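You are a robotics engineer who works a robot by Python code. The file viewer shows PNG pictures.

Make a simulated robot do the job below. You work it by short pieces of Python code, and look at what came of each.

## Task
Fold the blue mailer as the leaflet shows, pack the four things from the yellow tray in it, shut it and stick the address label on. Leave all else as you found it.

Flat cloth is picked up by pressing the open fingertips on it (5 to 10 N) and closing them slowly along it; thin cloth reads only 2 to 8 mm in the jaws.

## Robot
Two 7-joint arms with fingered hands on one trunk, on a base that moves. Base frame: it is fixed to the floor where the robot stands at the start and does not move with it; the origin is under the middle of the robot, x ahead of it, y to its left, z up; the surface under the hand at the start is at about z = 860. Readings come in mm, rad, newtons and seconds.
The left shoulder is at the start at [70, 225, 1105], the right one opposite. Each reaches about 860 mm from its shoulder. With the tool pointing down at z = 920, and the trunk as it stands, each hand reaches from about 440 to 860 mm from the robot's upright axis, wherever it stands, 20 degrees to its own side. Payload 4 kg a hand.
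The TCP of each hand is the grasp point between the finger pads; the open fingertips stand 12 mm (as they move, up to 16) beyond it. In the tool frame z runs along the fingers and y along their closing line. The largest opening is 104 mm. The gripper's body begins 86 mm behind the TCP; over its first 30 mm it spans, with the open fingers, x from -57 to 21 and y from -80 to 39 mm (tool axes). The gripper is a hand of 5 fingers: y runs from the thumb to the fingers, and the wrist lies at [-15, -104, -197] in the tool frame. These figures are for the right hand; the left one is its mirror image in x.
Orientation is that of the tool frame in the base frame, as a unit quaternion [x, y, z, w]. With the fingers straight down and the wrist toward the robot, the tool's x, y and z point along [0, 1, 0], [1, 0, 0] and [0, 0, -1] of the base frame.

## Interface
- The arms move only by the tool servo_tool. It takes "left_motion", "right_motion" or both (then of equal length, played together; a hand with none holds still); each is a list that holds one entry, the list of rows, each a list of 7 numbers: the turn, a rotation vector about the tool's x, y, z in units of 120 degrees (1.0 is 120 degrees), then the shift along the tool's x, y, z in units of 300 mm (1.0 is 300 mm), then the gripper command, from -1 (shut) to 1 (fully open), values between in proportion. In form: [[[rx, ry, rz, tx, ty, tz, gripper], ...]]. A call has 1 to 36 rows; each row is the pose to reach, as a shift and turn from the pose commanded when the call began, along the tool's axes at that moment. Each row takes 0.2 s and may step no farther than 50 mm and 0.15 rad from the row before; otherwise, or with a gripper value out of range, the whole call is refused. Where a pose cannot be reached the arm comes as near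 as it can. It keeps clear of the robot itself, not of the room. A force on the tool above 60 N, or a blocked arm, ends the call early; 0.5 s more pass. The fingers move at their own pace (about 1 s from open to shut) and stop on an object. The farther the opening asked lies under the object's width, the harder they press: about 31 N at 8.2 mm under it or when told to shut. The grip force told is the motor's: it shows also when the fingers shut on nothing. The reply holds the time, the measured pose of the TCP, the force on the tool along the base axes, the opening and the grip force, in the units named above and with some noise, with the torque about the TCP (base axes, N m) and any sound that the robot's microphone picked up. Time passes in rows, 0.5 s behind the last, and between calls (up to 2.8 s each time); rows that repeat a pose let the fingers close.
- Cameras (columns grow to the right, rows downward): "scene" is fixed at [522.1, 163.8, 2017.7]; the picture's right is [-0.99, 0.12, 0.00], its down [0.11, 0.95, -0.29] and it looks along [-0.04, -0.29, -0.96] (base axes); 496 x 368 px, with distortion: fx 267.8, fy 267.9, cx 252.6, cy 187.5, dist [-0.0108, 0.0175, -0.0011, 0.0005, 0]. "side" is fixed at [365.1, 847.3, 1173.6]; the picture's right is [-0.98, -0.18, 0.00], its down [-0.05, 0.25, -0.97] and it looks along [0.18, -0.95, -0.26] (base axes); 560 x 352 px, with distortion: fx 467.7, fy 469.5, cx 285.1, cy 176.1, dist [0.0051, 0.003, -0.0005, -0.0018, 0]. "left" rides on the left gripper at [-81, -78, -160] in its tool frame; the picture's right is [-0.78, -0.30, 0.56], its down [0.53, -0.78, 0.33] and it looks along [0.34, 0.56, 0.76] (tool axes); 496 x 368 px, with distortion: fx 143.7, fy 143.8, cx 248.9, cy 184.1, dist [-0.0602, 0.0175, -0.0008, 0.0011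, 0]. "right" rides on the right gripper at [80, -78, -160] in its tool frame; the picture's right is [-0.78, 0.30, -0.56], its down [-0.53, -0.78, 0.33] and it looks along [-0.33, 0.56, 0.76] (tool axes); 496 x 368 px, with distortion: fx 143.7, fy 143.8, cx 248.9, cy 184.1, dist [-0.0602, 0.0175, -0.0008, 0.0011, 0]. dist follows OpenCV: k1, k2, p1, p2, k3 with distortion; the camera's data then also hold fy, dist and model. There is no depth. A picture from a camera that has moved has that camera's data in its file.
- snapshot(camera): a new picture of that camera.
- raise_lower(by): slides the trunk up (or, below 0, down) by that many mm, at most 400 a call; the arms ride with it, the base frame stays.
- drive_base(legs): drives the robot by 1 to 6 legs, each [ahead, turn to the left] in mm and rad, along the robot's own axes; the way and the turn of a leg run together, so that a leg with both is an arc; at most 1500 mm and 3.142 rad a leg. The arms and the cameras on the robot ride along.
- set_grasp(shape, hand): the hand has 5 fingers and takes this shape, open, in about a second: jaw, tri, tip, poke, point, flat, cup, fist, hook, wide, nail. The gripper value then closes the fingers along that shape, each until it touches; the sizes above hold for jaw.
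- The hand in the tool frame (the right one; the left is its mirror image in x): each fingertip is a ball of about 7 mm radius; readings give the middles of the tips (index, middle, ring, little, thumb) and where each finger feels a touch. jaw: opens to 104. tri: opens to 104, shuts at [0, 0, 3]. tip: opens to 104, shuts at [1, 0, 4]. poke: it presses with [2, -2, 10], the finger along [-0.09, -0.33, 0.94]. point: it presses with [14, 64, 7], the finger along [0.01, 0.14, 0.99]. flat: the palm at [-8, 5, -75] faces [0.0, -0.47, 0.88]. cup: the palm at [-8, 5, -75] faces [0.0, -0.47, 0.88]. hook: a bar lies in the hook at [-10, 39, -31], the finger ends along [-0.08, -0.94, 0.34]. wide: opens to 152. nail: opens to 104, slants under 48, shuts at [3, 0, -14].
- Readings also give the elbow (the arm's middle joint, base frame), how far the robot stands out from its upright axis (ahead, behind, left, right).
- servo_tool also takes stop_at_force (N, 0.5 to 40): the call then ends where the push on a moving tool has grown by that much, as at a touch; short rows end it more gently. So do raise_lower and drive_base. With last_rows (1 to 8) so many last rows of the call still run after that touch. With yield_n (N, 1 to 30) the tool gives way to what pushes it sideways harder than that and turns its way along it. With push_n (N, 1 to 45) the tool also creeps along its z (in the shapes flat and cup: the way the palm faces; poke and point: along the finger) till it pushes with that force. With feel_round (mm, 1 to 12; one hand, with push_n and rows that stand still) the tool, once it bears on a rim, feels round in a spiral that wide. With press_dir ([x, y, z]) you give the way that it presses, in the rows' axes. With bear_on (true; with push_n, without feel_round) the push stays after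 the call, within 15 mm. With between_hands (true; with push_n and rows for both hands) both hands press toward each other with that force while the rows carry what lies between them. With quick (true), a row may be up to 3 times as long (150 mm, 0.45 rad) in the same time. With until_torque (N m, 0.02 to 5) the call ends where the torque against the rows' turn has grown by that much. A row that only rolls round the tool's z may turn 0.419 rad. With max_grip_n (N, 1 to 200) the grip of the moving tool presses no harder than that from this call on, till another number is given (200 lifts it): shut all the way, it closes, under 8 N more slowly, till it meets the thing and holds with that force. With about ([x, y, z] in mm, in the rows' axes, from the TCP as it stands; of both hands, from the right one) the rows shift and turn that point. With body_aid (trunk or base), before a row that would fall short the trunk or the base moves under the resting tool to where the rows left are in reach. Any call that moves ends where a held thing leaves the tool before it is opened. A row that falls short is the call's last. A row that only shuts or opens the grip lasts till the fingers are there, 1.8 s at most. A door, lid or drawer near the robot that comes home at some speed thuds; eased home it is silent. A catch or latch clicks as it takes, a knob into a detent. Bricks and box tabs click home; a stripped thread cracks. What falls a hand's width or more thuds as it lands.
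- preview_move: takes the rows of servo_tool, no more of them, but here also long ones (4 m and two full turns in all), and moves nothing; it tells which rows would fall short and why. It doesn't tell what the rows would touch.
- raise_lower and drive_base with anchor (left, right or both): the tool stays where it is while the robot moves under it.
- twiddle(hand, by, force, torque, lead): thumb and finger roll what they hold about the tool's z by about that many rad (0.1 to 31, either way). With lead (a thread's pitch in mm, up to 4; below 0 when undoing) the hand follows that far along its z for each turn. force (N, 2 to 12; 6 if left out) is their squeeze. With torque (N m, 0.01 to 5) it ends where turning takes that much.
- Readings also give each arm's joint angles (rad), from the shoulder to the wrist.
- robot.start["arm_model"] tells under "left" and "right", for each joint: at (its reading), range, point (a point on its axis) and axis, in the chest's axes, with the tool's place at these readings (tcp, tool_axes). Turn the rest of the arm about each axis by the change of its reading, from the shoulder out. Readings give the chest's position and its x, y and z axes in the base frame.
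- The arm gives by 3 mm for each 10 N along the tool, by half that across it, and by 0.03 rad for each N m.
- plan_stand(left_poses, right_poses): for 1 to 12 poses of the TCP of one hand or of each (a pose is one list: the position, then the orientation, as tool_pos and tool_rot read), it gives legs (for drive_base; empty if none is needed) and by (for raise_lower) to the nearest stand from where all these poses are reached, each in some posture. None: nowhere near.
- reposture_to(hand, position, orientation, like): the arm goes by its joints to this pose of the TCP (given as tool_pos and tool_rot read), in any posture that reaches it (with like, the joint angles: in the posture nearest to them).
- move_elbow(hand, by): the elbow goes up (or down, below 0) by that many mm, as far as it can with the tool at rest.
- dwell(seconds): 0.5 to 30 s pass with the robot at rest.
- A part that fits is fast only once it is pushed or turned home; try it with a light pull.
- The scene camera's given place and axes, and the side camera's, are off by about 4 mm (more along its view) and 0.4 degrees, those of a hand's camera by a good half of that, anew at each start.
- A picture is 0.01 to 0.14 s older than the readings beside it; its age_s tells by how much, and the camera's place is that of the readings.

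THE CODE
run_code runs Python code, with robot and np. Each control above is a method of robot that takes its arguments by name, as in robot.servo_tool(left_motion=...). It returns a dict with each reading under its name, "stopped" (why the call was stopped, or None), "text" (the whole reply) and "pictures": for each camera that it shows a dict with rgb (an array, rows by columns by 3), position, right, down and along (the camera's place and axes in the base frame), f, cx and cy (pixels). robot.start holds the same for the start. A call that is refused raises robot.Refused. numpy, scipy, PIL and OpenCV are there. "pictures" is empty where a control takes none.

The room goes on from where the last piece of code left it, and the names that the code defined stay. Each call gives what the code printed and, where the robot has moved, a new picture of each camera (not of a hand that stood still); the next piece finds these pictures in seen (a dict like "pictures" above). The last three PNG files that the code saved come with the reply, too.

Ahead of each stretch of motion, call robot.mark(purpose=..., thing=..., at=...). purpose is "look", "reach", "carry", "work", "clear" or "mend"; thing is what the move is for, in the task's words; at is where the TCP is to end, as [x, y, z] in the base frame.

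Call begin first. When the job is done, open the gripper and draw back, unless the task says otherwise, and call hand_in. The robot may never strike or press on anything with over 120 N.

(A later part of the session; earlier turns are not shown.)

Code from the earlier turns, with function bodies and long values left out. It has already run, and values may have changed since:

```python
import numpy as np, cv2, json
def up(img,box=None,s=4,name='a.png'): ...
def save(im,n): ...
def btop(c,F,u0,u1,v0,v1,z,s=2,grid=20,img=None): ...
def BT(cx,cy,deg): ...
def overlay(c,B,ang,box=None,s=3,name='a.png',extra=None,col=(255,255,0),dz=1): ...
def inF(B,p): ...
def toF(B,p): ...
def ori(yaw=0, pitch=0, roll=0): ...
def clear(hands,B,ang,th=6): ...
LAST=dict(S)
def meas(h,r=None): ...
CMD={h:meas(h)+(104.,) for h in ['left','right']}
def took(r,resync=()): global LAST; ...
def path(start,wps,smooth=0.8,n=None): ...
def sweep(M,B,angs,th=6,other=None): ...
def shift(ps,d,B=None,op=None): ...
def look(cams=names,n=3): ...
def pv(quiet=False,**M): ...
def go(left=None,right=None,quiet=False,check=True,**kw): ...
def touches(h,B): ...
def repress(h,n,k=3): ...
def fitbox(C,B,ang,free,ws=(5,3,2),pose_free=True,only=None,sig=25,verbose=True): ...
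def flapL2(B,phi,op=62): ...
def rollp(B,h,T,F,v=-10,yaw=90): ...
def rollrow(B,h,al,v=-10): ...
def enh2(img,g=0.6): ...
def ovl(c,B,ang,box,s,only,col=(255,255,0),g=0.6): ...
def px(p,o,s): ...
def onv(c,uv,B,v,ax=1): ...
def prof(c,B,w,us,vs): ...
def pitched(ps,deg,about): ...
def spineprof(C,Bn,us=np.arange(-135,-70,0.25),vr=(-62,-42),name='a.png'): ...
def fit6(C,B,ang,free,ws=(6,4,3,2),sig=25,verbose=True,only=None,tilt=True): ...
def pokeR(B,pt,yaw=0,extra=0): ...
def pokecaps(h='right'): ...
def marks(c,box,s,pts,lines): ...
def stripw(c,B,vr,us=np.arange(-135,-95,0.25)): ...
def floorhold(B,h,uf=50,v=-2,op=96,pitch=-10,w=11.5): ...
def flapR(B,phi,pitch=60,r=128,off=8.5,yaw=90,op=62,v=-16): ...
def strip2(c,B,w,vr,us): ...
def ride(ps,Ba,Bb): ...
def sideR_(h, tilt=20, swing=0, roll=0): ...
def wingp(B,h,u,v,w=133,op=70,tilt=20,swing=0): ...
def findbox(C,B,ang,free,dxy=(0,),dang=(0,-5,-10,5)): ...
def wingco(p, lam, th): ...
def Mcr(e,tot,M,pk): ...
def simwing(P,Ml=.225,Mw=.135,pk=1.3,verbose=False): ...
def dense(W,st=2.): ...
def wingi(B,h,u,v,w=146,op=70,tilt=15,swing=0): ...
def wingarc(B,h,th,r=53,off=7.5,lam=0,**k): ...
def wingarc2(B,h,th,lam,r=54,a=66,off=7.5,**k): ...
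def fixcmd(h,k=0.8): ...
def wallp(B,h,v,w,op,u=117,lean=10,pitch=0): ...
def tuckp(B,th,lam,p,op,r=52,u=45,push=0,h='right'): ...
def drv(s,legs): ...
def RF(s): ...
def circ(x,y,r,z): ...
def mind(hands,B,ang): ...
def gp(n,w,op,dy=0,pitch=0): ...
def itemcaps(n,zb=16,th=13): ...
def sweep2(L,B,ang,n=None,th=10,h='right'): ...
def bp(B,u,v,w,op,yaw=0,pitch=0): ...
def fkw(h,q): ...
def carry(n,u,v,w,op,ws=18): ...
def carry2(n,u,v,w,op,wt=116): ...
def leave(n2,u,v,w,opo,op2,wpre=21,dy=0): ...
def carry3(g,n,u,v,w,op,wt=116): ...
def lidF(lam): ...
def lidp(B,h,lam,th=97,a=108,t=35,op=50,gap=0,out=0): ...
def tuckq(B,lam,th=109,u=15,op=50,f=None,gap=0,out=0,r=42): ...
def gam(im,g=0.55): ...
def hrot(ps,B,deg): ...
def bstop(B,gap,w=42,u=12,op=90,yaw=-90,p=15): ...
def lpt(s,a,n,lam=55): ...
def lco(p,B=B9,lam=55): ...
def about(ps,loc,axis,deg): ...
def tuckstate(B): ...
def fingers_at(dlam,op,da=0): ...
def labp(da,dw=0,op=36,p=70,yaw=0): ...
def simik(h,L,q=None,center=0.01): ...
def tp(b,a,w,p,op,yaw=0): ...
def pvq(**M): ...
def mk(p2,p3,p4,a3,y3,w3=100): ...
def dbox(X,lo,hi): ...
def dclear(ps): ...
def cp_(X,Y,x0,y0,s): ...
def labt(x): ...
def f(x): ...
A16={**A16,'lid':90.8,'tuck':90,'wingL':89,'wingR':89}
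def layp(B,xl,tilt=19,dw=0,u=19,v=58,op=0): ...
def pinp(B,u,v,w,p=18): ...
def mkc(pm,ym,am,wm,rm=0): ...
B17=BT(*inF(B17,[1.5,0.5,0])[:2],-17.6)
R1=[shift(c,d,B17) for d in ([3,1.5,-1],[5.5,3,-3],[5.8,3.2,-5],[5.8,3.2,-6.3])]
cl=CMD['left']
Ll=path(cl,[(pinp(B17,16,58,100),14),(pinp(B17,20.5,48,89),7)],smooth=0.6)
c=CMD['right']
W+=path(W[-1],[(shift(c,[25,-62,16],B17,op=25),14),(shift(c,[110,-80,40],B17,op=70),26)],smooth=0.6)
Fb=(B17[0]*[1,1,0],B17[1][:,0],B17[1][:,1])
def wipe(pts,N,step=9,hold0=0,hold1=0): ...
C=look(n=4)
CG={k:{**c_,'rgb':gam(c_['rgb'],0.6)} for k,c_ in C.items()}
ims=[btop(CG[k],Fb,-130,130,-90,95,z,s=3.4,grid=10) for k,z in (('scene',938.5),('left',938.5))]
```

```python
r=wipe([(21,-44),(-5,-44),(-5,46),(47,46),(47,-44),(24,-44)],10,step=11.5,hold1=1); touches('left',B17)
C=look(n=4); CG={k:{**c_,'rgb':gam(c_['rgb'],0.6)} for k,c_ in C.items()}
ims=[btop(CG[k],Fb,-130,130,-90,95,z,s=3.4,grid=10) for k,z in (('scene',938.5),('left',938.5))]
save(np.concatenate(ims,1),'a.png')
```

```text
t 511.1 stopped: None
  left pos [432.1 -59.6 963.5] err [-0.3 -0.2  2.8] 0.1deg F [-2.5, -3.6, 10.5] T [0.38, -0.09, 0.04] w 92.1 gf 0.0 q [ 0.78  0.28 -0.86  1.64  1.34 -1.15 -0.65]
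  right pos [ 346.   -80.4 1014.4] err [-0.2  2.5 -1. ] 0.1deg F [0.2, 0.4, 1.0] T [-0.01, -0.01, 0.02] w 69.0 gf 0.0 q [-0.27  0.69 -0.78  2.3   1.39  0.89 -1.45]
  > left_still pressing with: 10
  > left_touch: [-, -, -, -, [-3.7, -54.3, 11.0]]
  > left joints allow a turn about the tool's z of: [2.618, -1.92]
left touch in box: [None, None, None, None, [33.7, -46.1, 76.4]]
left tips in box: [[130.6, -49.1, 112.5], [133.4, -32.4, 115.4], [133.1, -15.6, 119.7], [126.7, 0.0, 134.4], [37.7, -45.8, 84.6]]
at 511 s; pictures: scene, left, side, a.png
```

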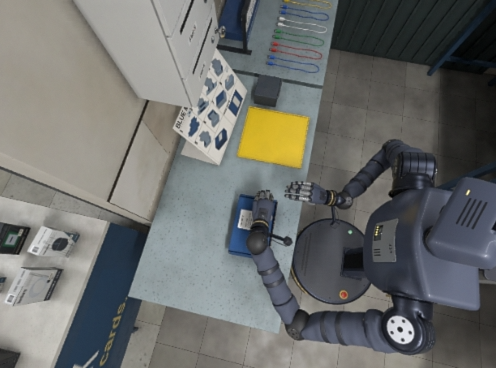

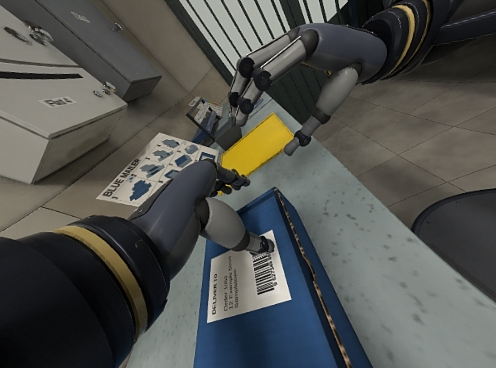

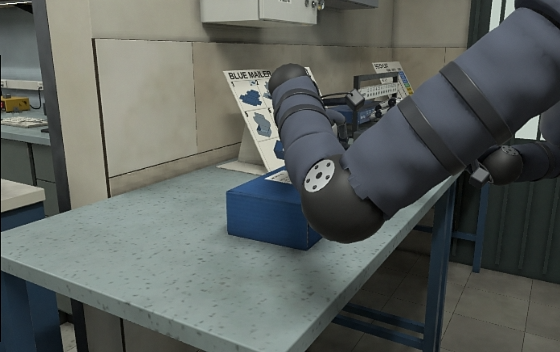

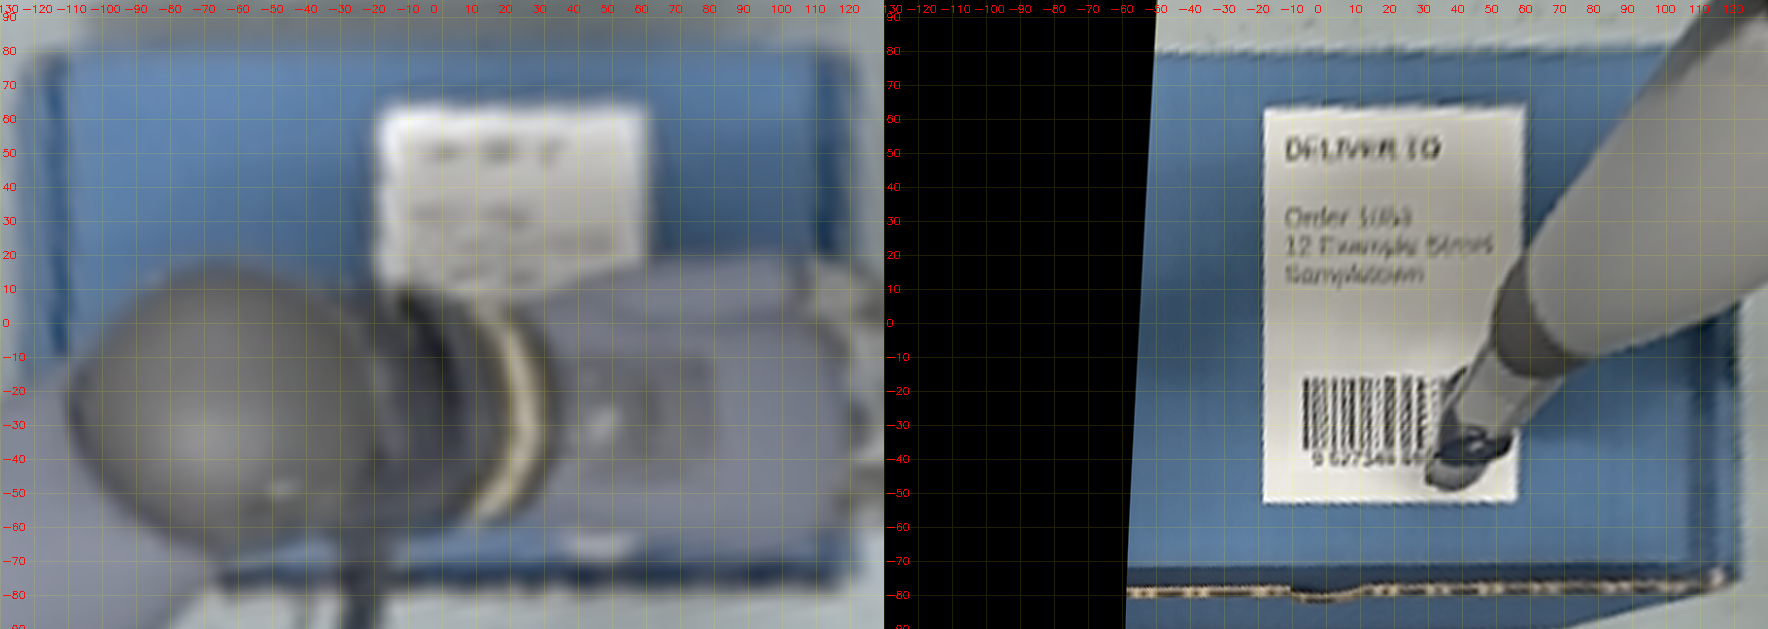

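```python
C=look(n=6); CG={k:{**c_,'rgb':gam(c_['rgb'],0.6)} for k,c_ in C.items()}
overlay(CG['side'],B17,A16,(215,160,345,260),8,'a.png'); up(CG['side']['rgb'],(215,160,345,260),8,'b.png'); up(CG['right']['rgb'],(0,100,230,320),4.5,'c.png')
b_,a_=fitbox(C,B17,A16,['back','lid','front'],ws=(4,3,2))
```

```text
{'scene': 217, 'side': 146, 'left': 210, 'right': 302} pose [497.4   5.9 -17.4] {'back': 86.5, 'lid': 94.1, 'front': 89.5} med 0.77
at 511 s; pictures: a.png, b.png, c.png
```

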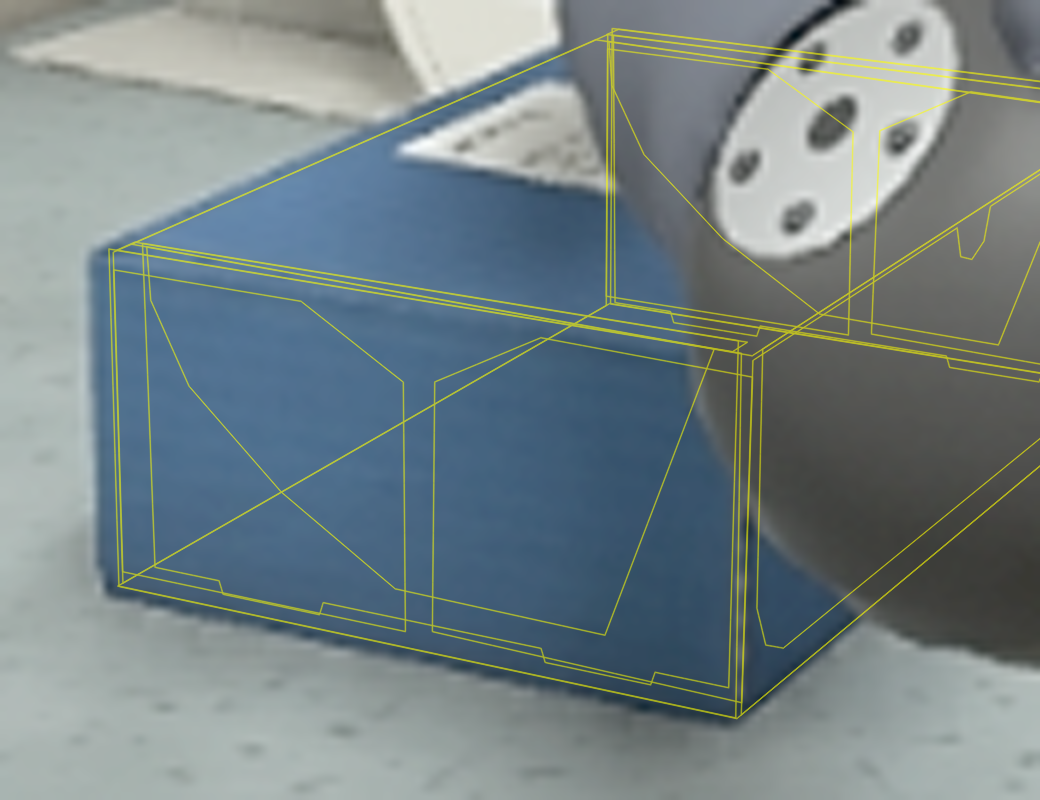

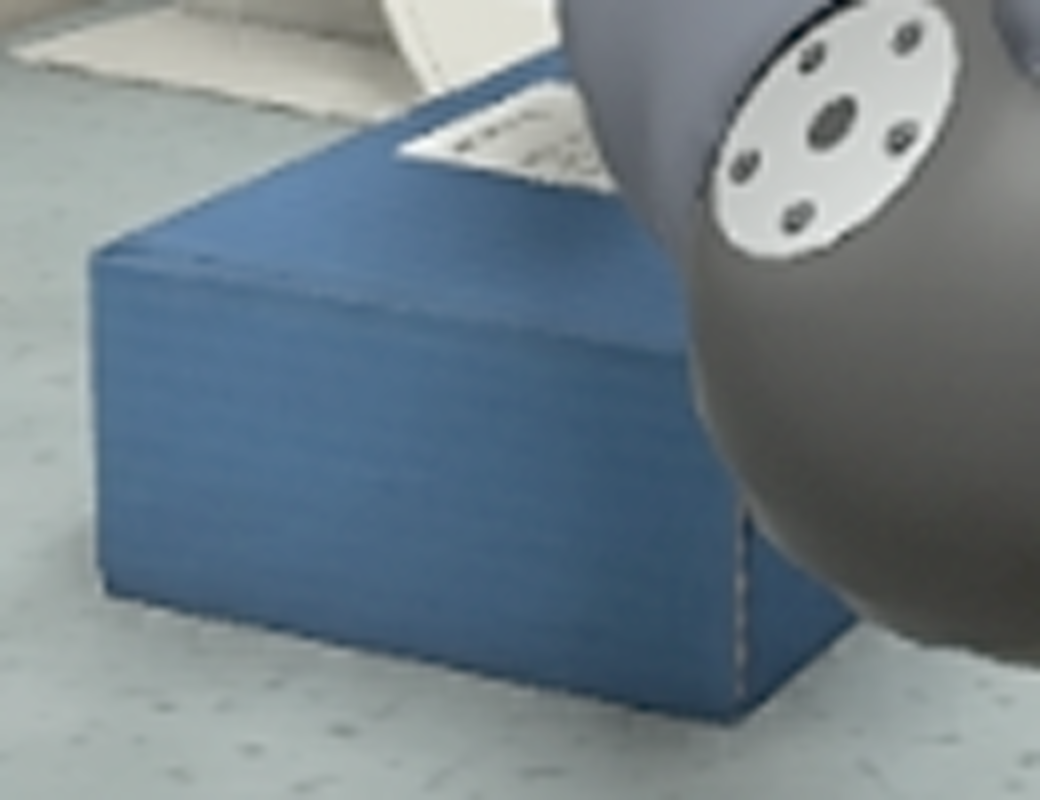

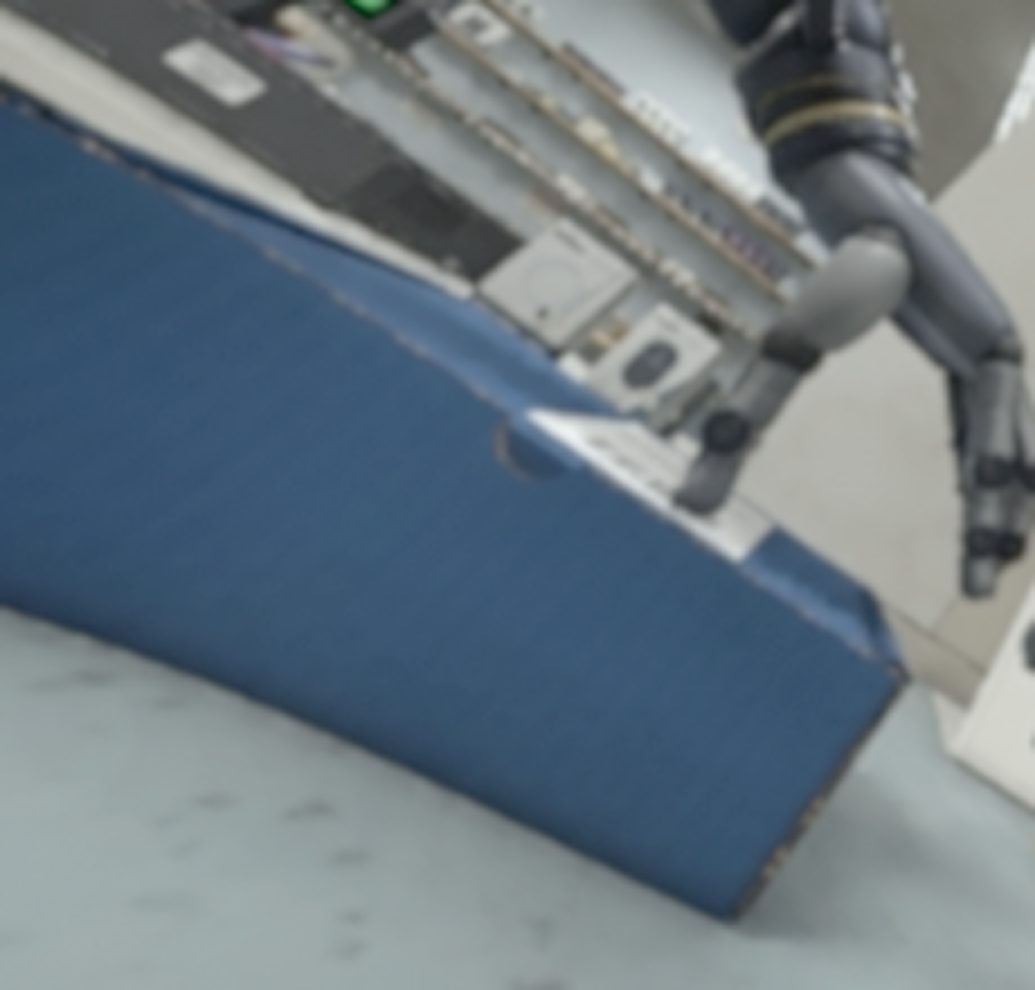

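```python
c=CMD['left']; cR=CMD['right']
l1=shift(c,[0,0,30],B17); l2=shift(c,[-90,0,85],B17,op=110); l3=(inF(B17,[-230,-30,215]),B17[1]@ori(-60,20),152)
Ll=path(c,[(l1,12),(l2,30),(l3,34)],smooth=0.6)
r3=shift(cR,[120,15,40],B17,op=104)
Lr=path(cR,[(r3,14)],smooth=0.7)
sweep({'left':Ll[2:],'right':Lr[2:]},B17,A16,th=10)
if pv(left=Ll,right=Lr):
    robot.mark(purpose='clear',thing='finished mailer',at=l3[0].tolist())
    r=go(left=Ll,right=Lr)
    C=look(n=6); CG={k:{**c_,'rgb':gam(c_['rgb'],0.6)} for k,c_ in C.items()}
    b_,a_=fitbox(C,B17,{**A16,'back':87,'lid':93},['back','lid','front'],ws=(4,3,2))
    save(btop(CG['scene'],Fb,-140,140,-100,100,938.5,s=3.4,grid=10),'a.png'); up(CG['side']['rgb'],(215,160,375,260),6,'b.png'); up(CG['left']['rgb'],None,2,'c.png')
```

```text
14 rows; ['every row is in reach']
t 514.5 stopped: None
  left pos [ 540.9  237.1 1071. ] err [ 2.3  3.1 -4. ] 0.1deg F [0.2, 0.2, -0.1] T [0.02, -0.01, -0.04] w 152.0 gf 0.0 q [ 0.44  1.05 -0.21  2.01  1.69 -1.11 -0.5 ]
  right pos [ 325.6 -198.8 1055.3] err [ 1.4  3.  -0.1] 0.2deg F [-0.7, 0.0, 0.2] T [0.0, -0.01, 0.01] w 97.6 gf 0.0 q [-0.43  1.16 -0.47  2.38  1.57  1.02 -1.14]
  > left joints allow a turn about the tool's z of: [2.967, -2.967]
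  > right joints allow a turn about the tool's z of: [1.396, -1.745]
{'scene': 426, 'side': 217, 'left': 482, 'right': 151} pose [497.4   5.8 -17.5] {'back': 85.7, 'lid': 95.8, 'front': 89.4} med 0.89
at 529 s; pictures: scene, right, left, side, a.png, b.png, c.png
```

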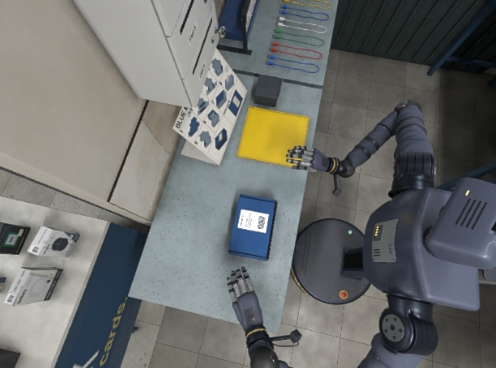

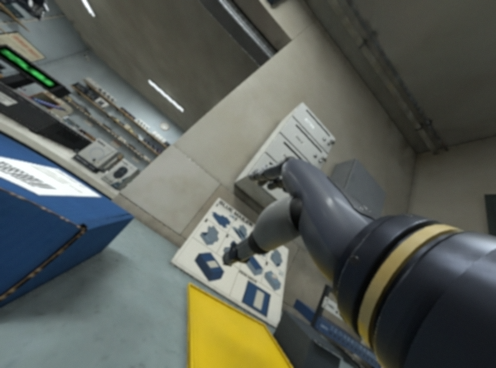

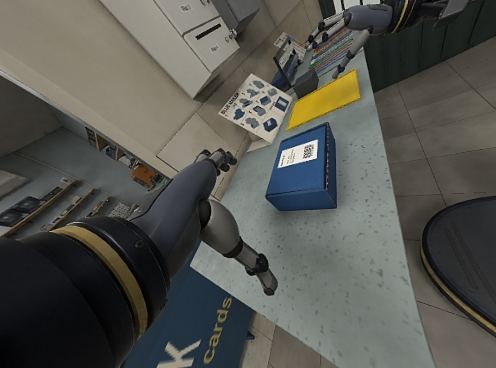

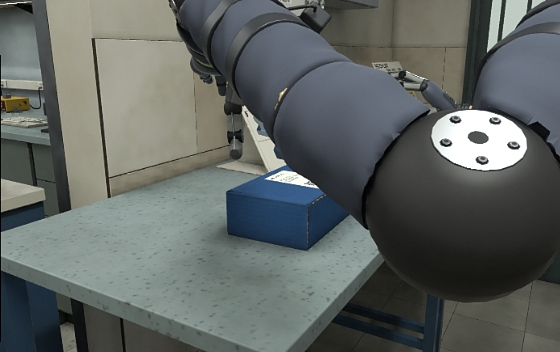

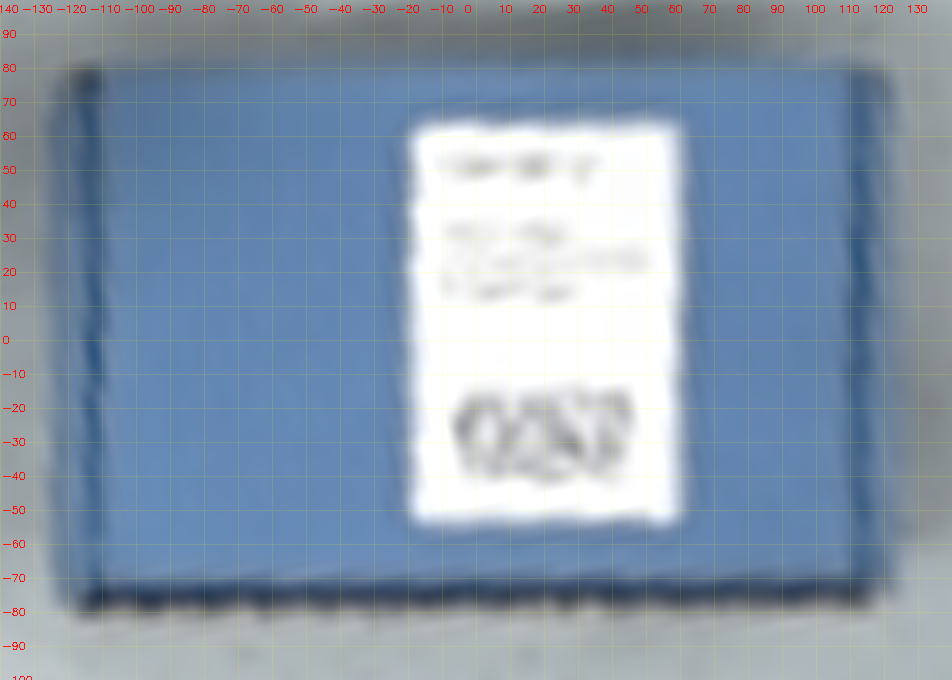

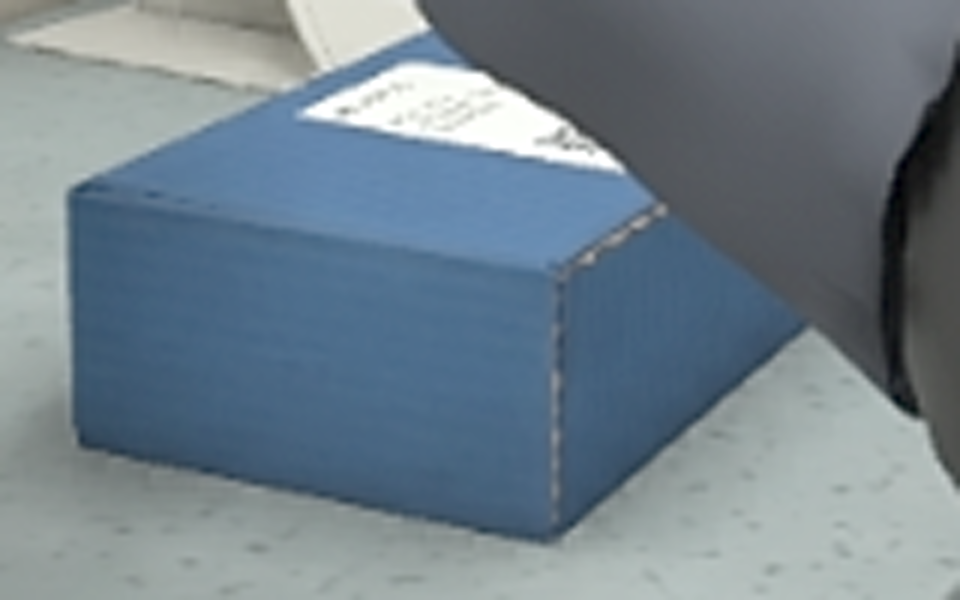

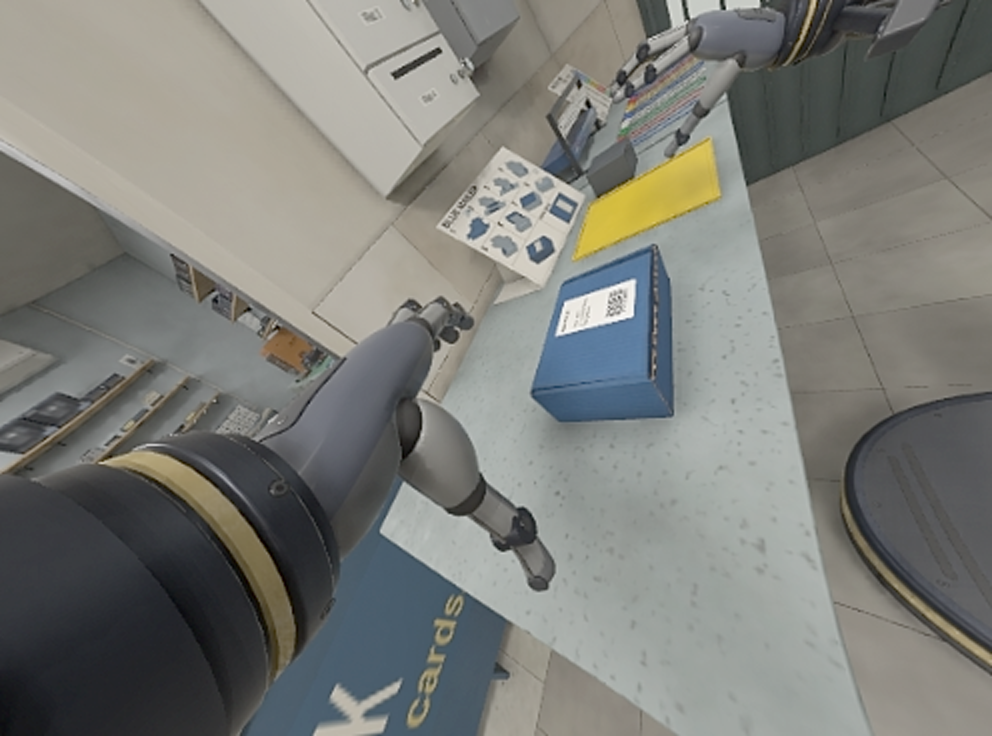

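```python
Cprev=C
r=took(robot.dwell(seconds=6)); print(r['time_s'],[l for l in r['text'].split('\n') if 'heard' in l],r['left_gripper_width'],r['right_gripper_width'])
C=look(n=6); CG={k:{**c_,'rgb':gam(c_['rgb'],0.6)} for k,c_ in C.items()}
b2,a2=fitbox(C,b_,a_,['back','lid','front'],ws=(3,2))
d=[np.abs(C[k]['rgb'].astype(int)-Cprev[k]['rgb']).max(2) for k in ('side','left')]
print('change side',np.percentile(d[0][165:255,220:360],[50,99,100]),'left',np.percentile(d[1][118:215,260:345],[50,99,100]))
s0_=robot.start['pictures']['scene']['rgb']
save(np.concatenate([cv2.resize(im[0:340,110:370],None,fx=3,fy=3,interpolation=cv2.INTER_CUBIC) for im in (s0_,C['scene']['rgb'])],1),'a.png')
up(CG['left']['rgb'],(250,110,350,220),9,'b.png'); up(CG['right']['rgb'],(0,120,160,320),5,'c.png')
```

```text
536.8 [] 152.0 97.6
{'scene': 426, 'side': 218, 'left': 482, 'right': 151} pose [497.4   5.8 -17.5] {'back': 85.7, 'lid': 95.8, 'front': 89.4} med 0.89
change side [1. 2. 2.] left [1. 3. 8.]
at 550 s; pictures: scene, side, a.png, b.png, c.png
```

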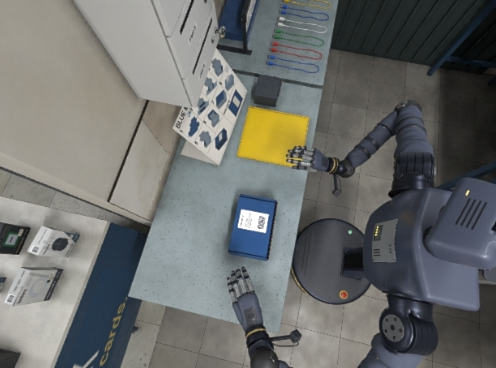

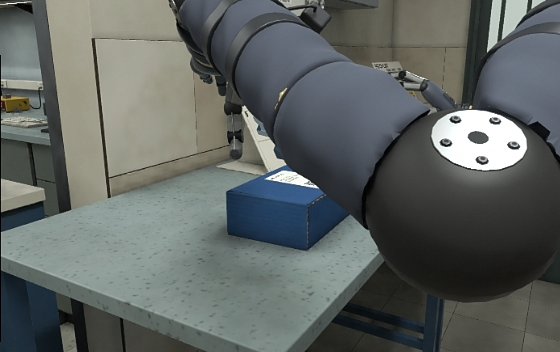

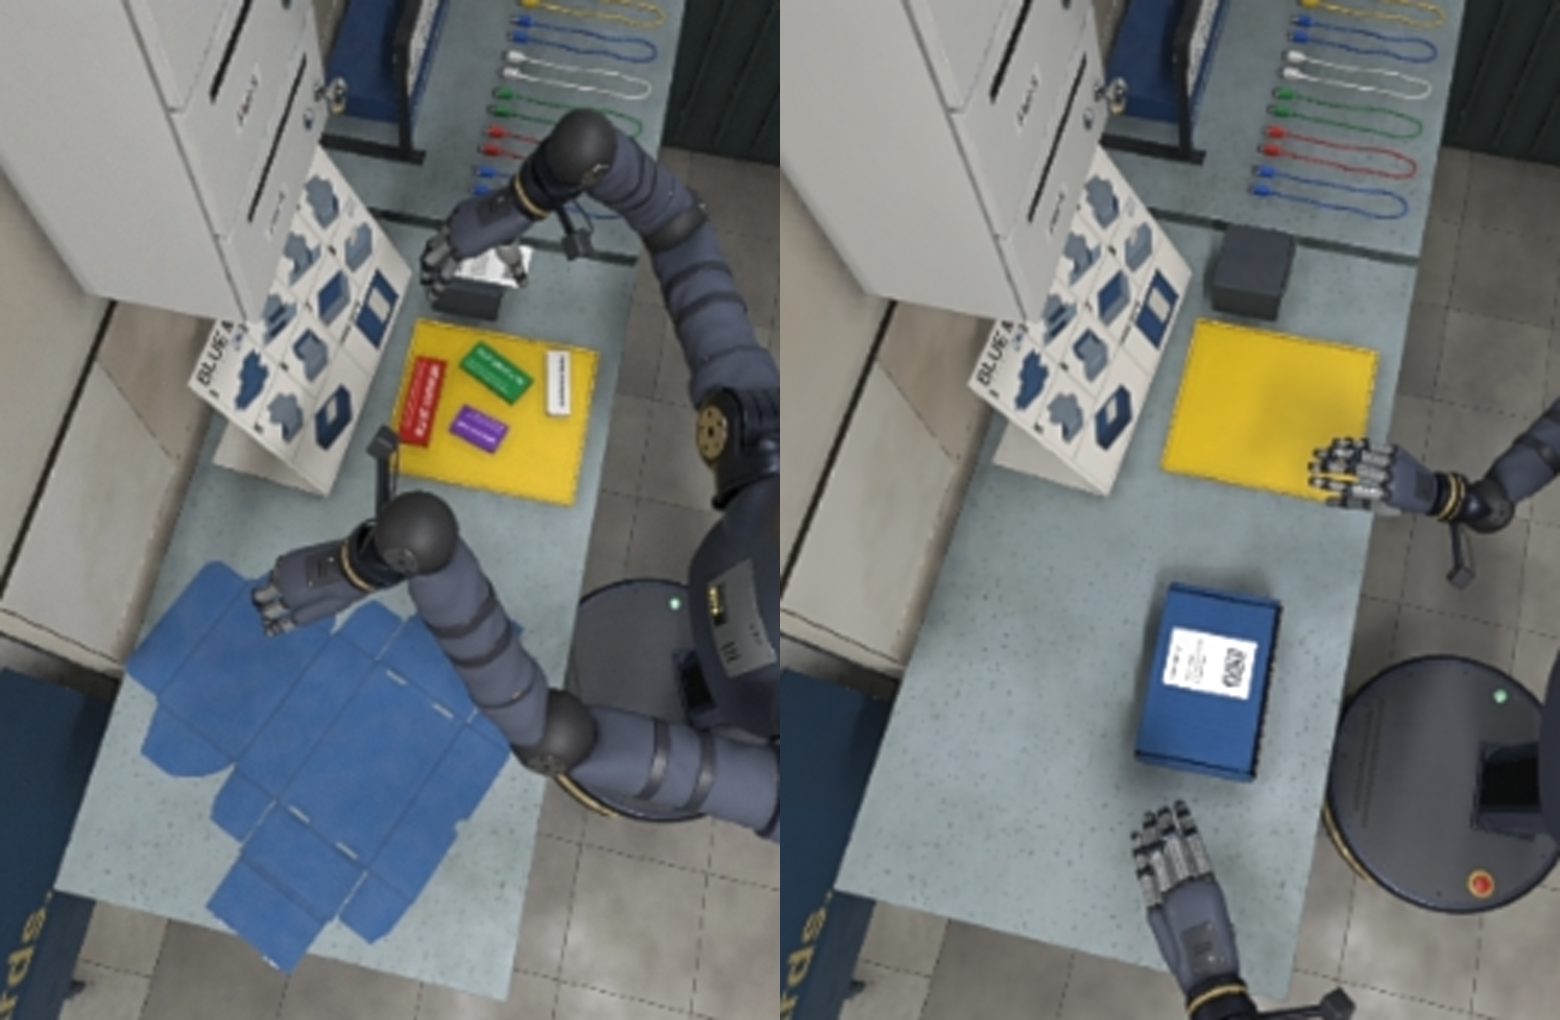

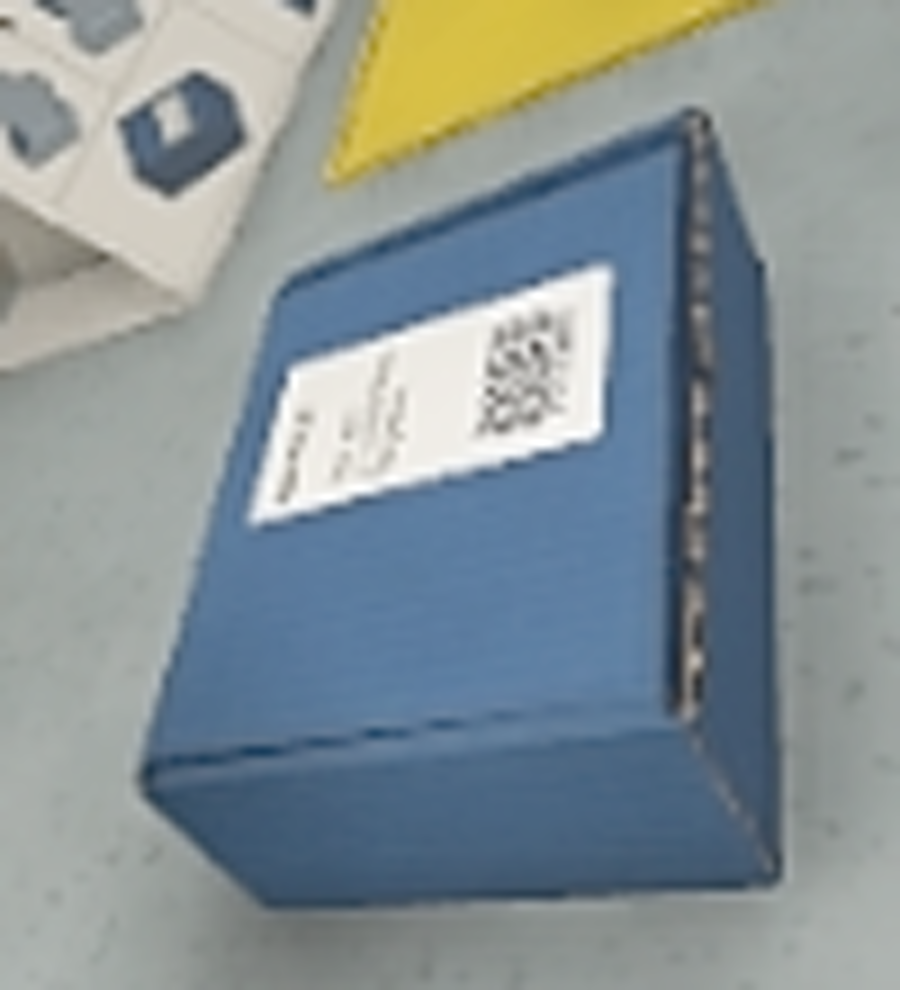

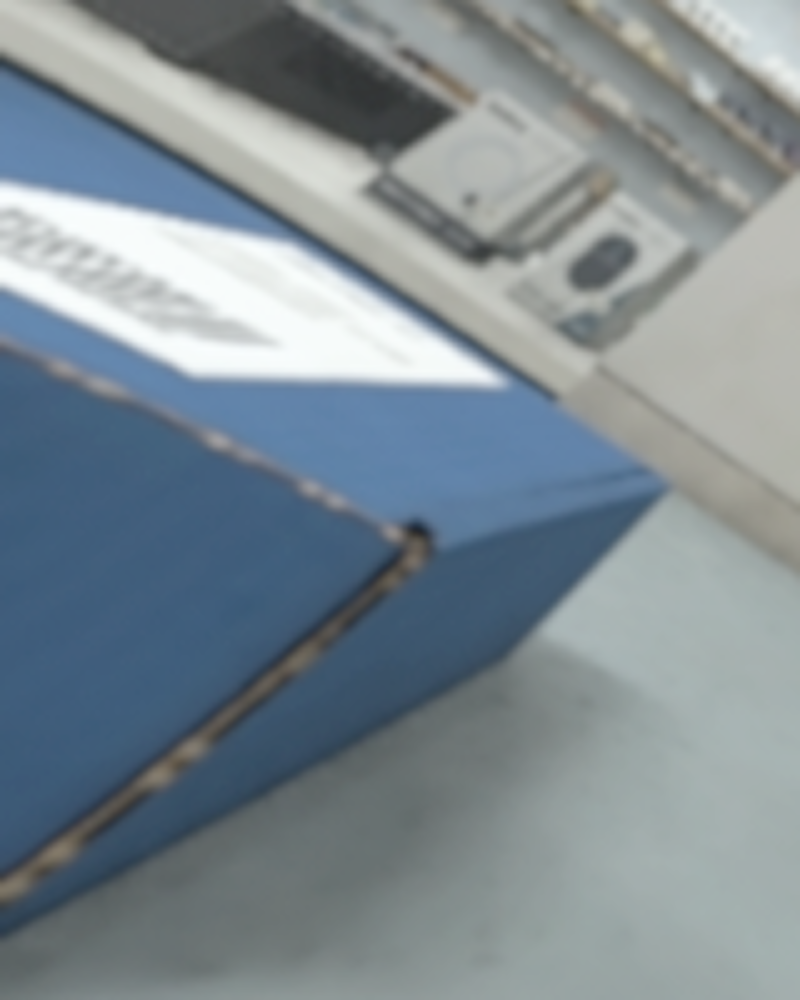

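Request:
hand_in()

```text
Handed in.
```

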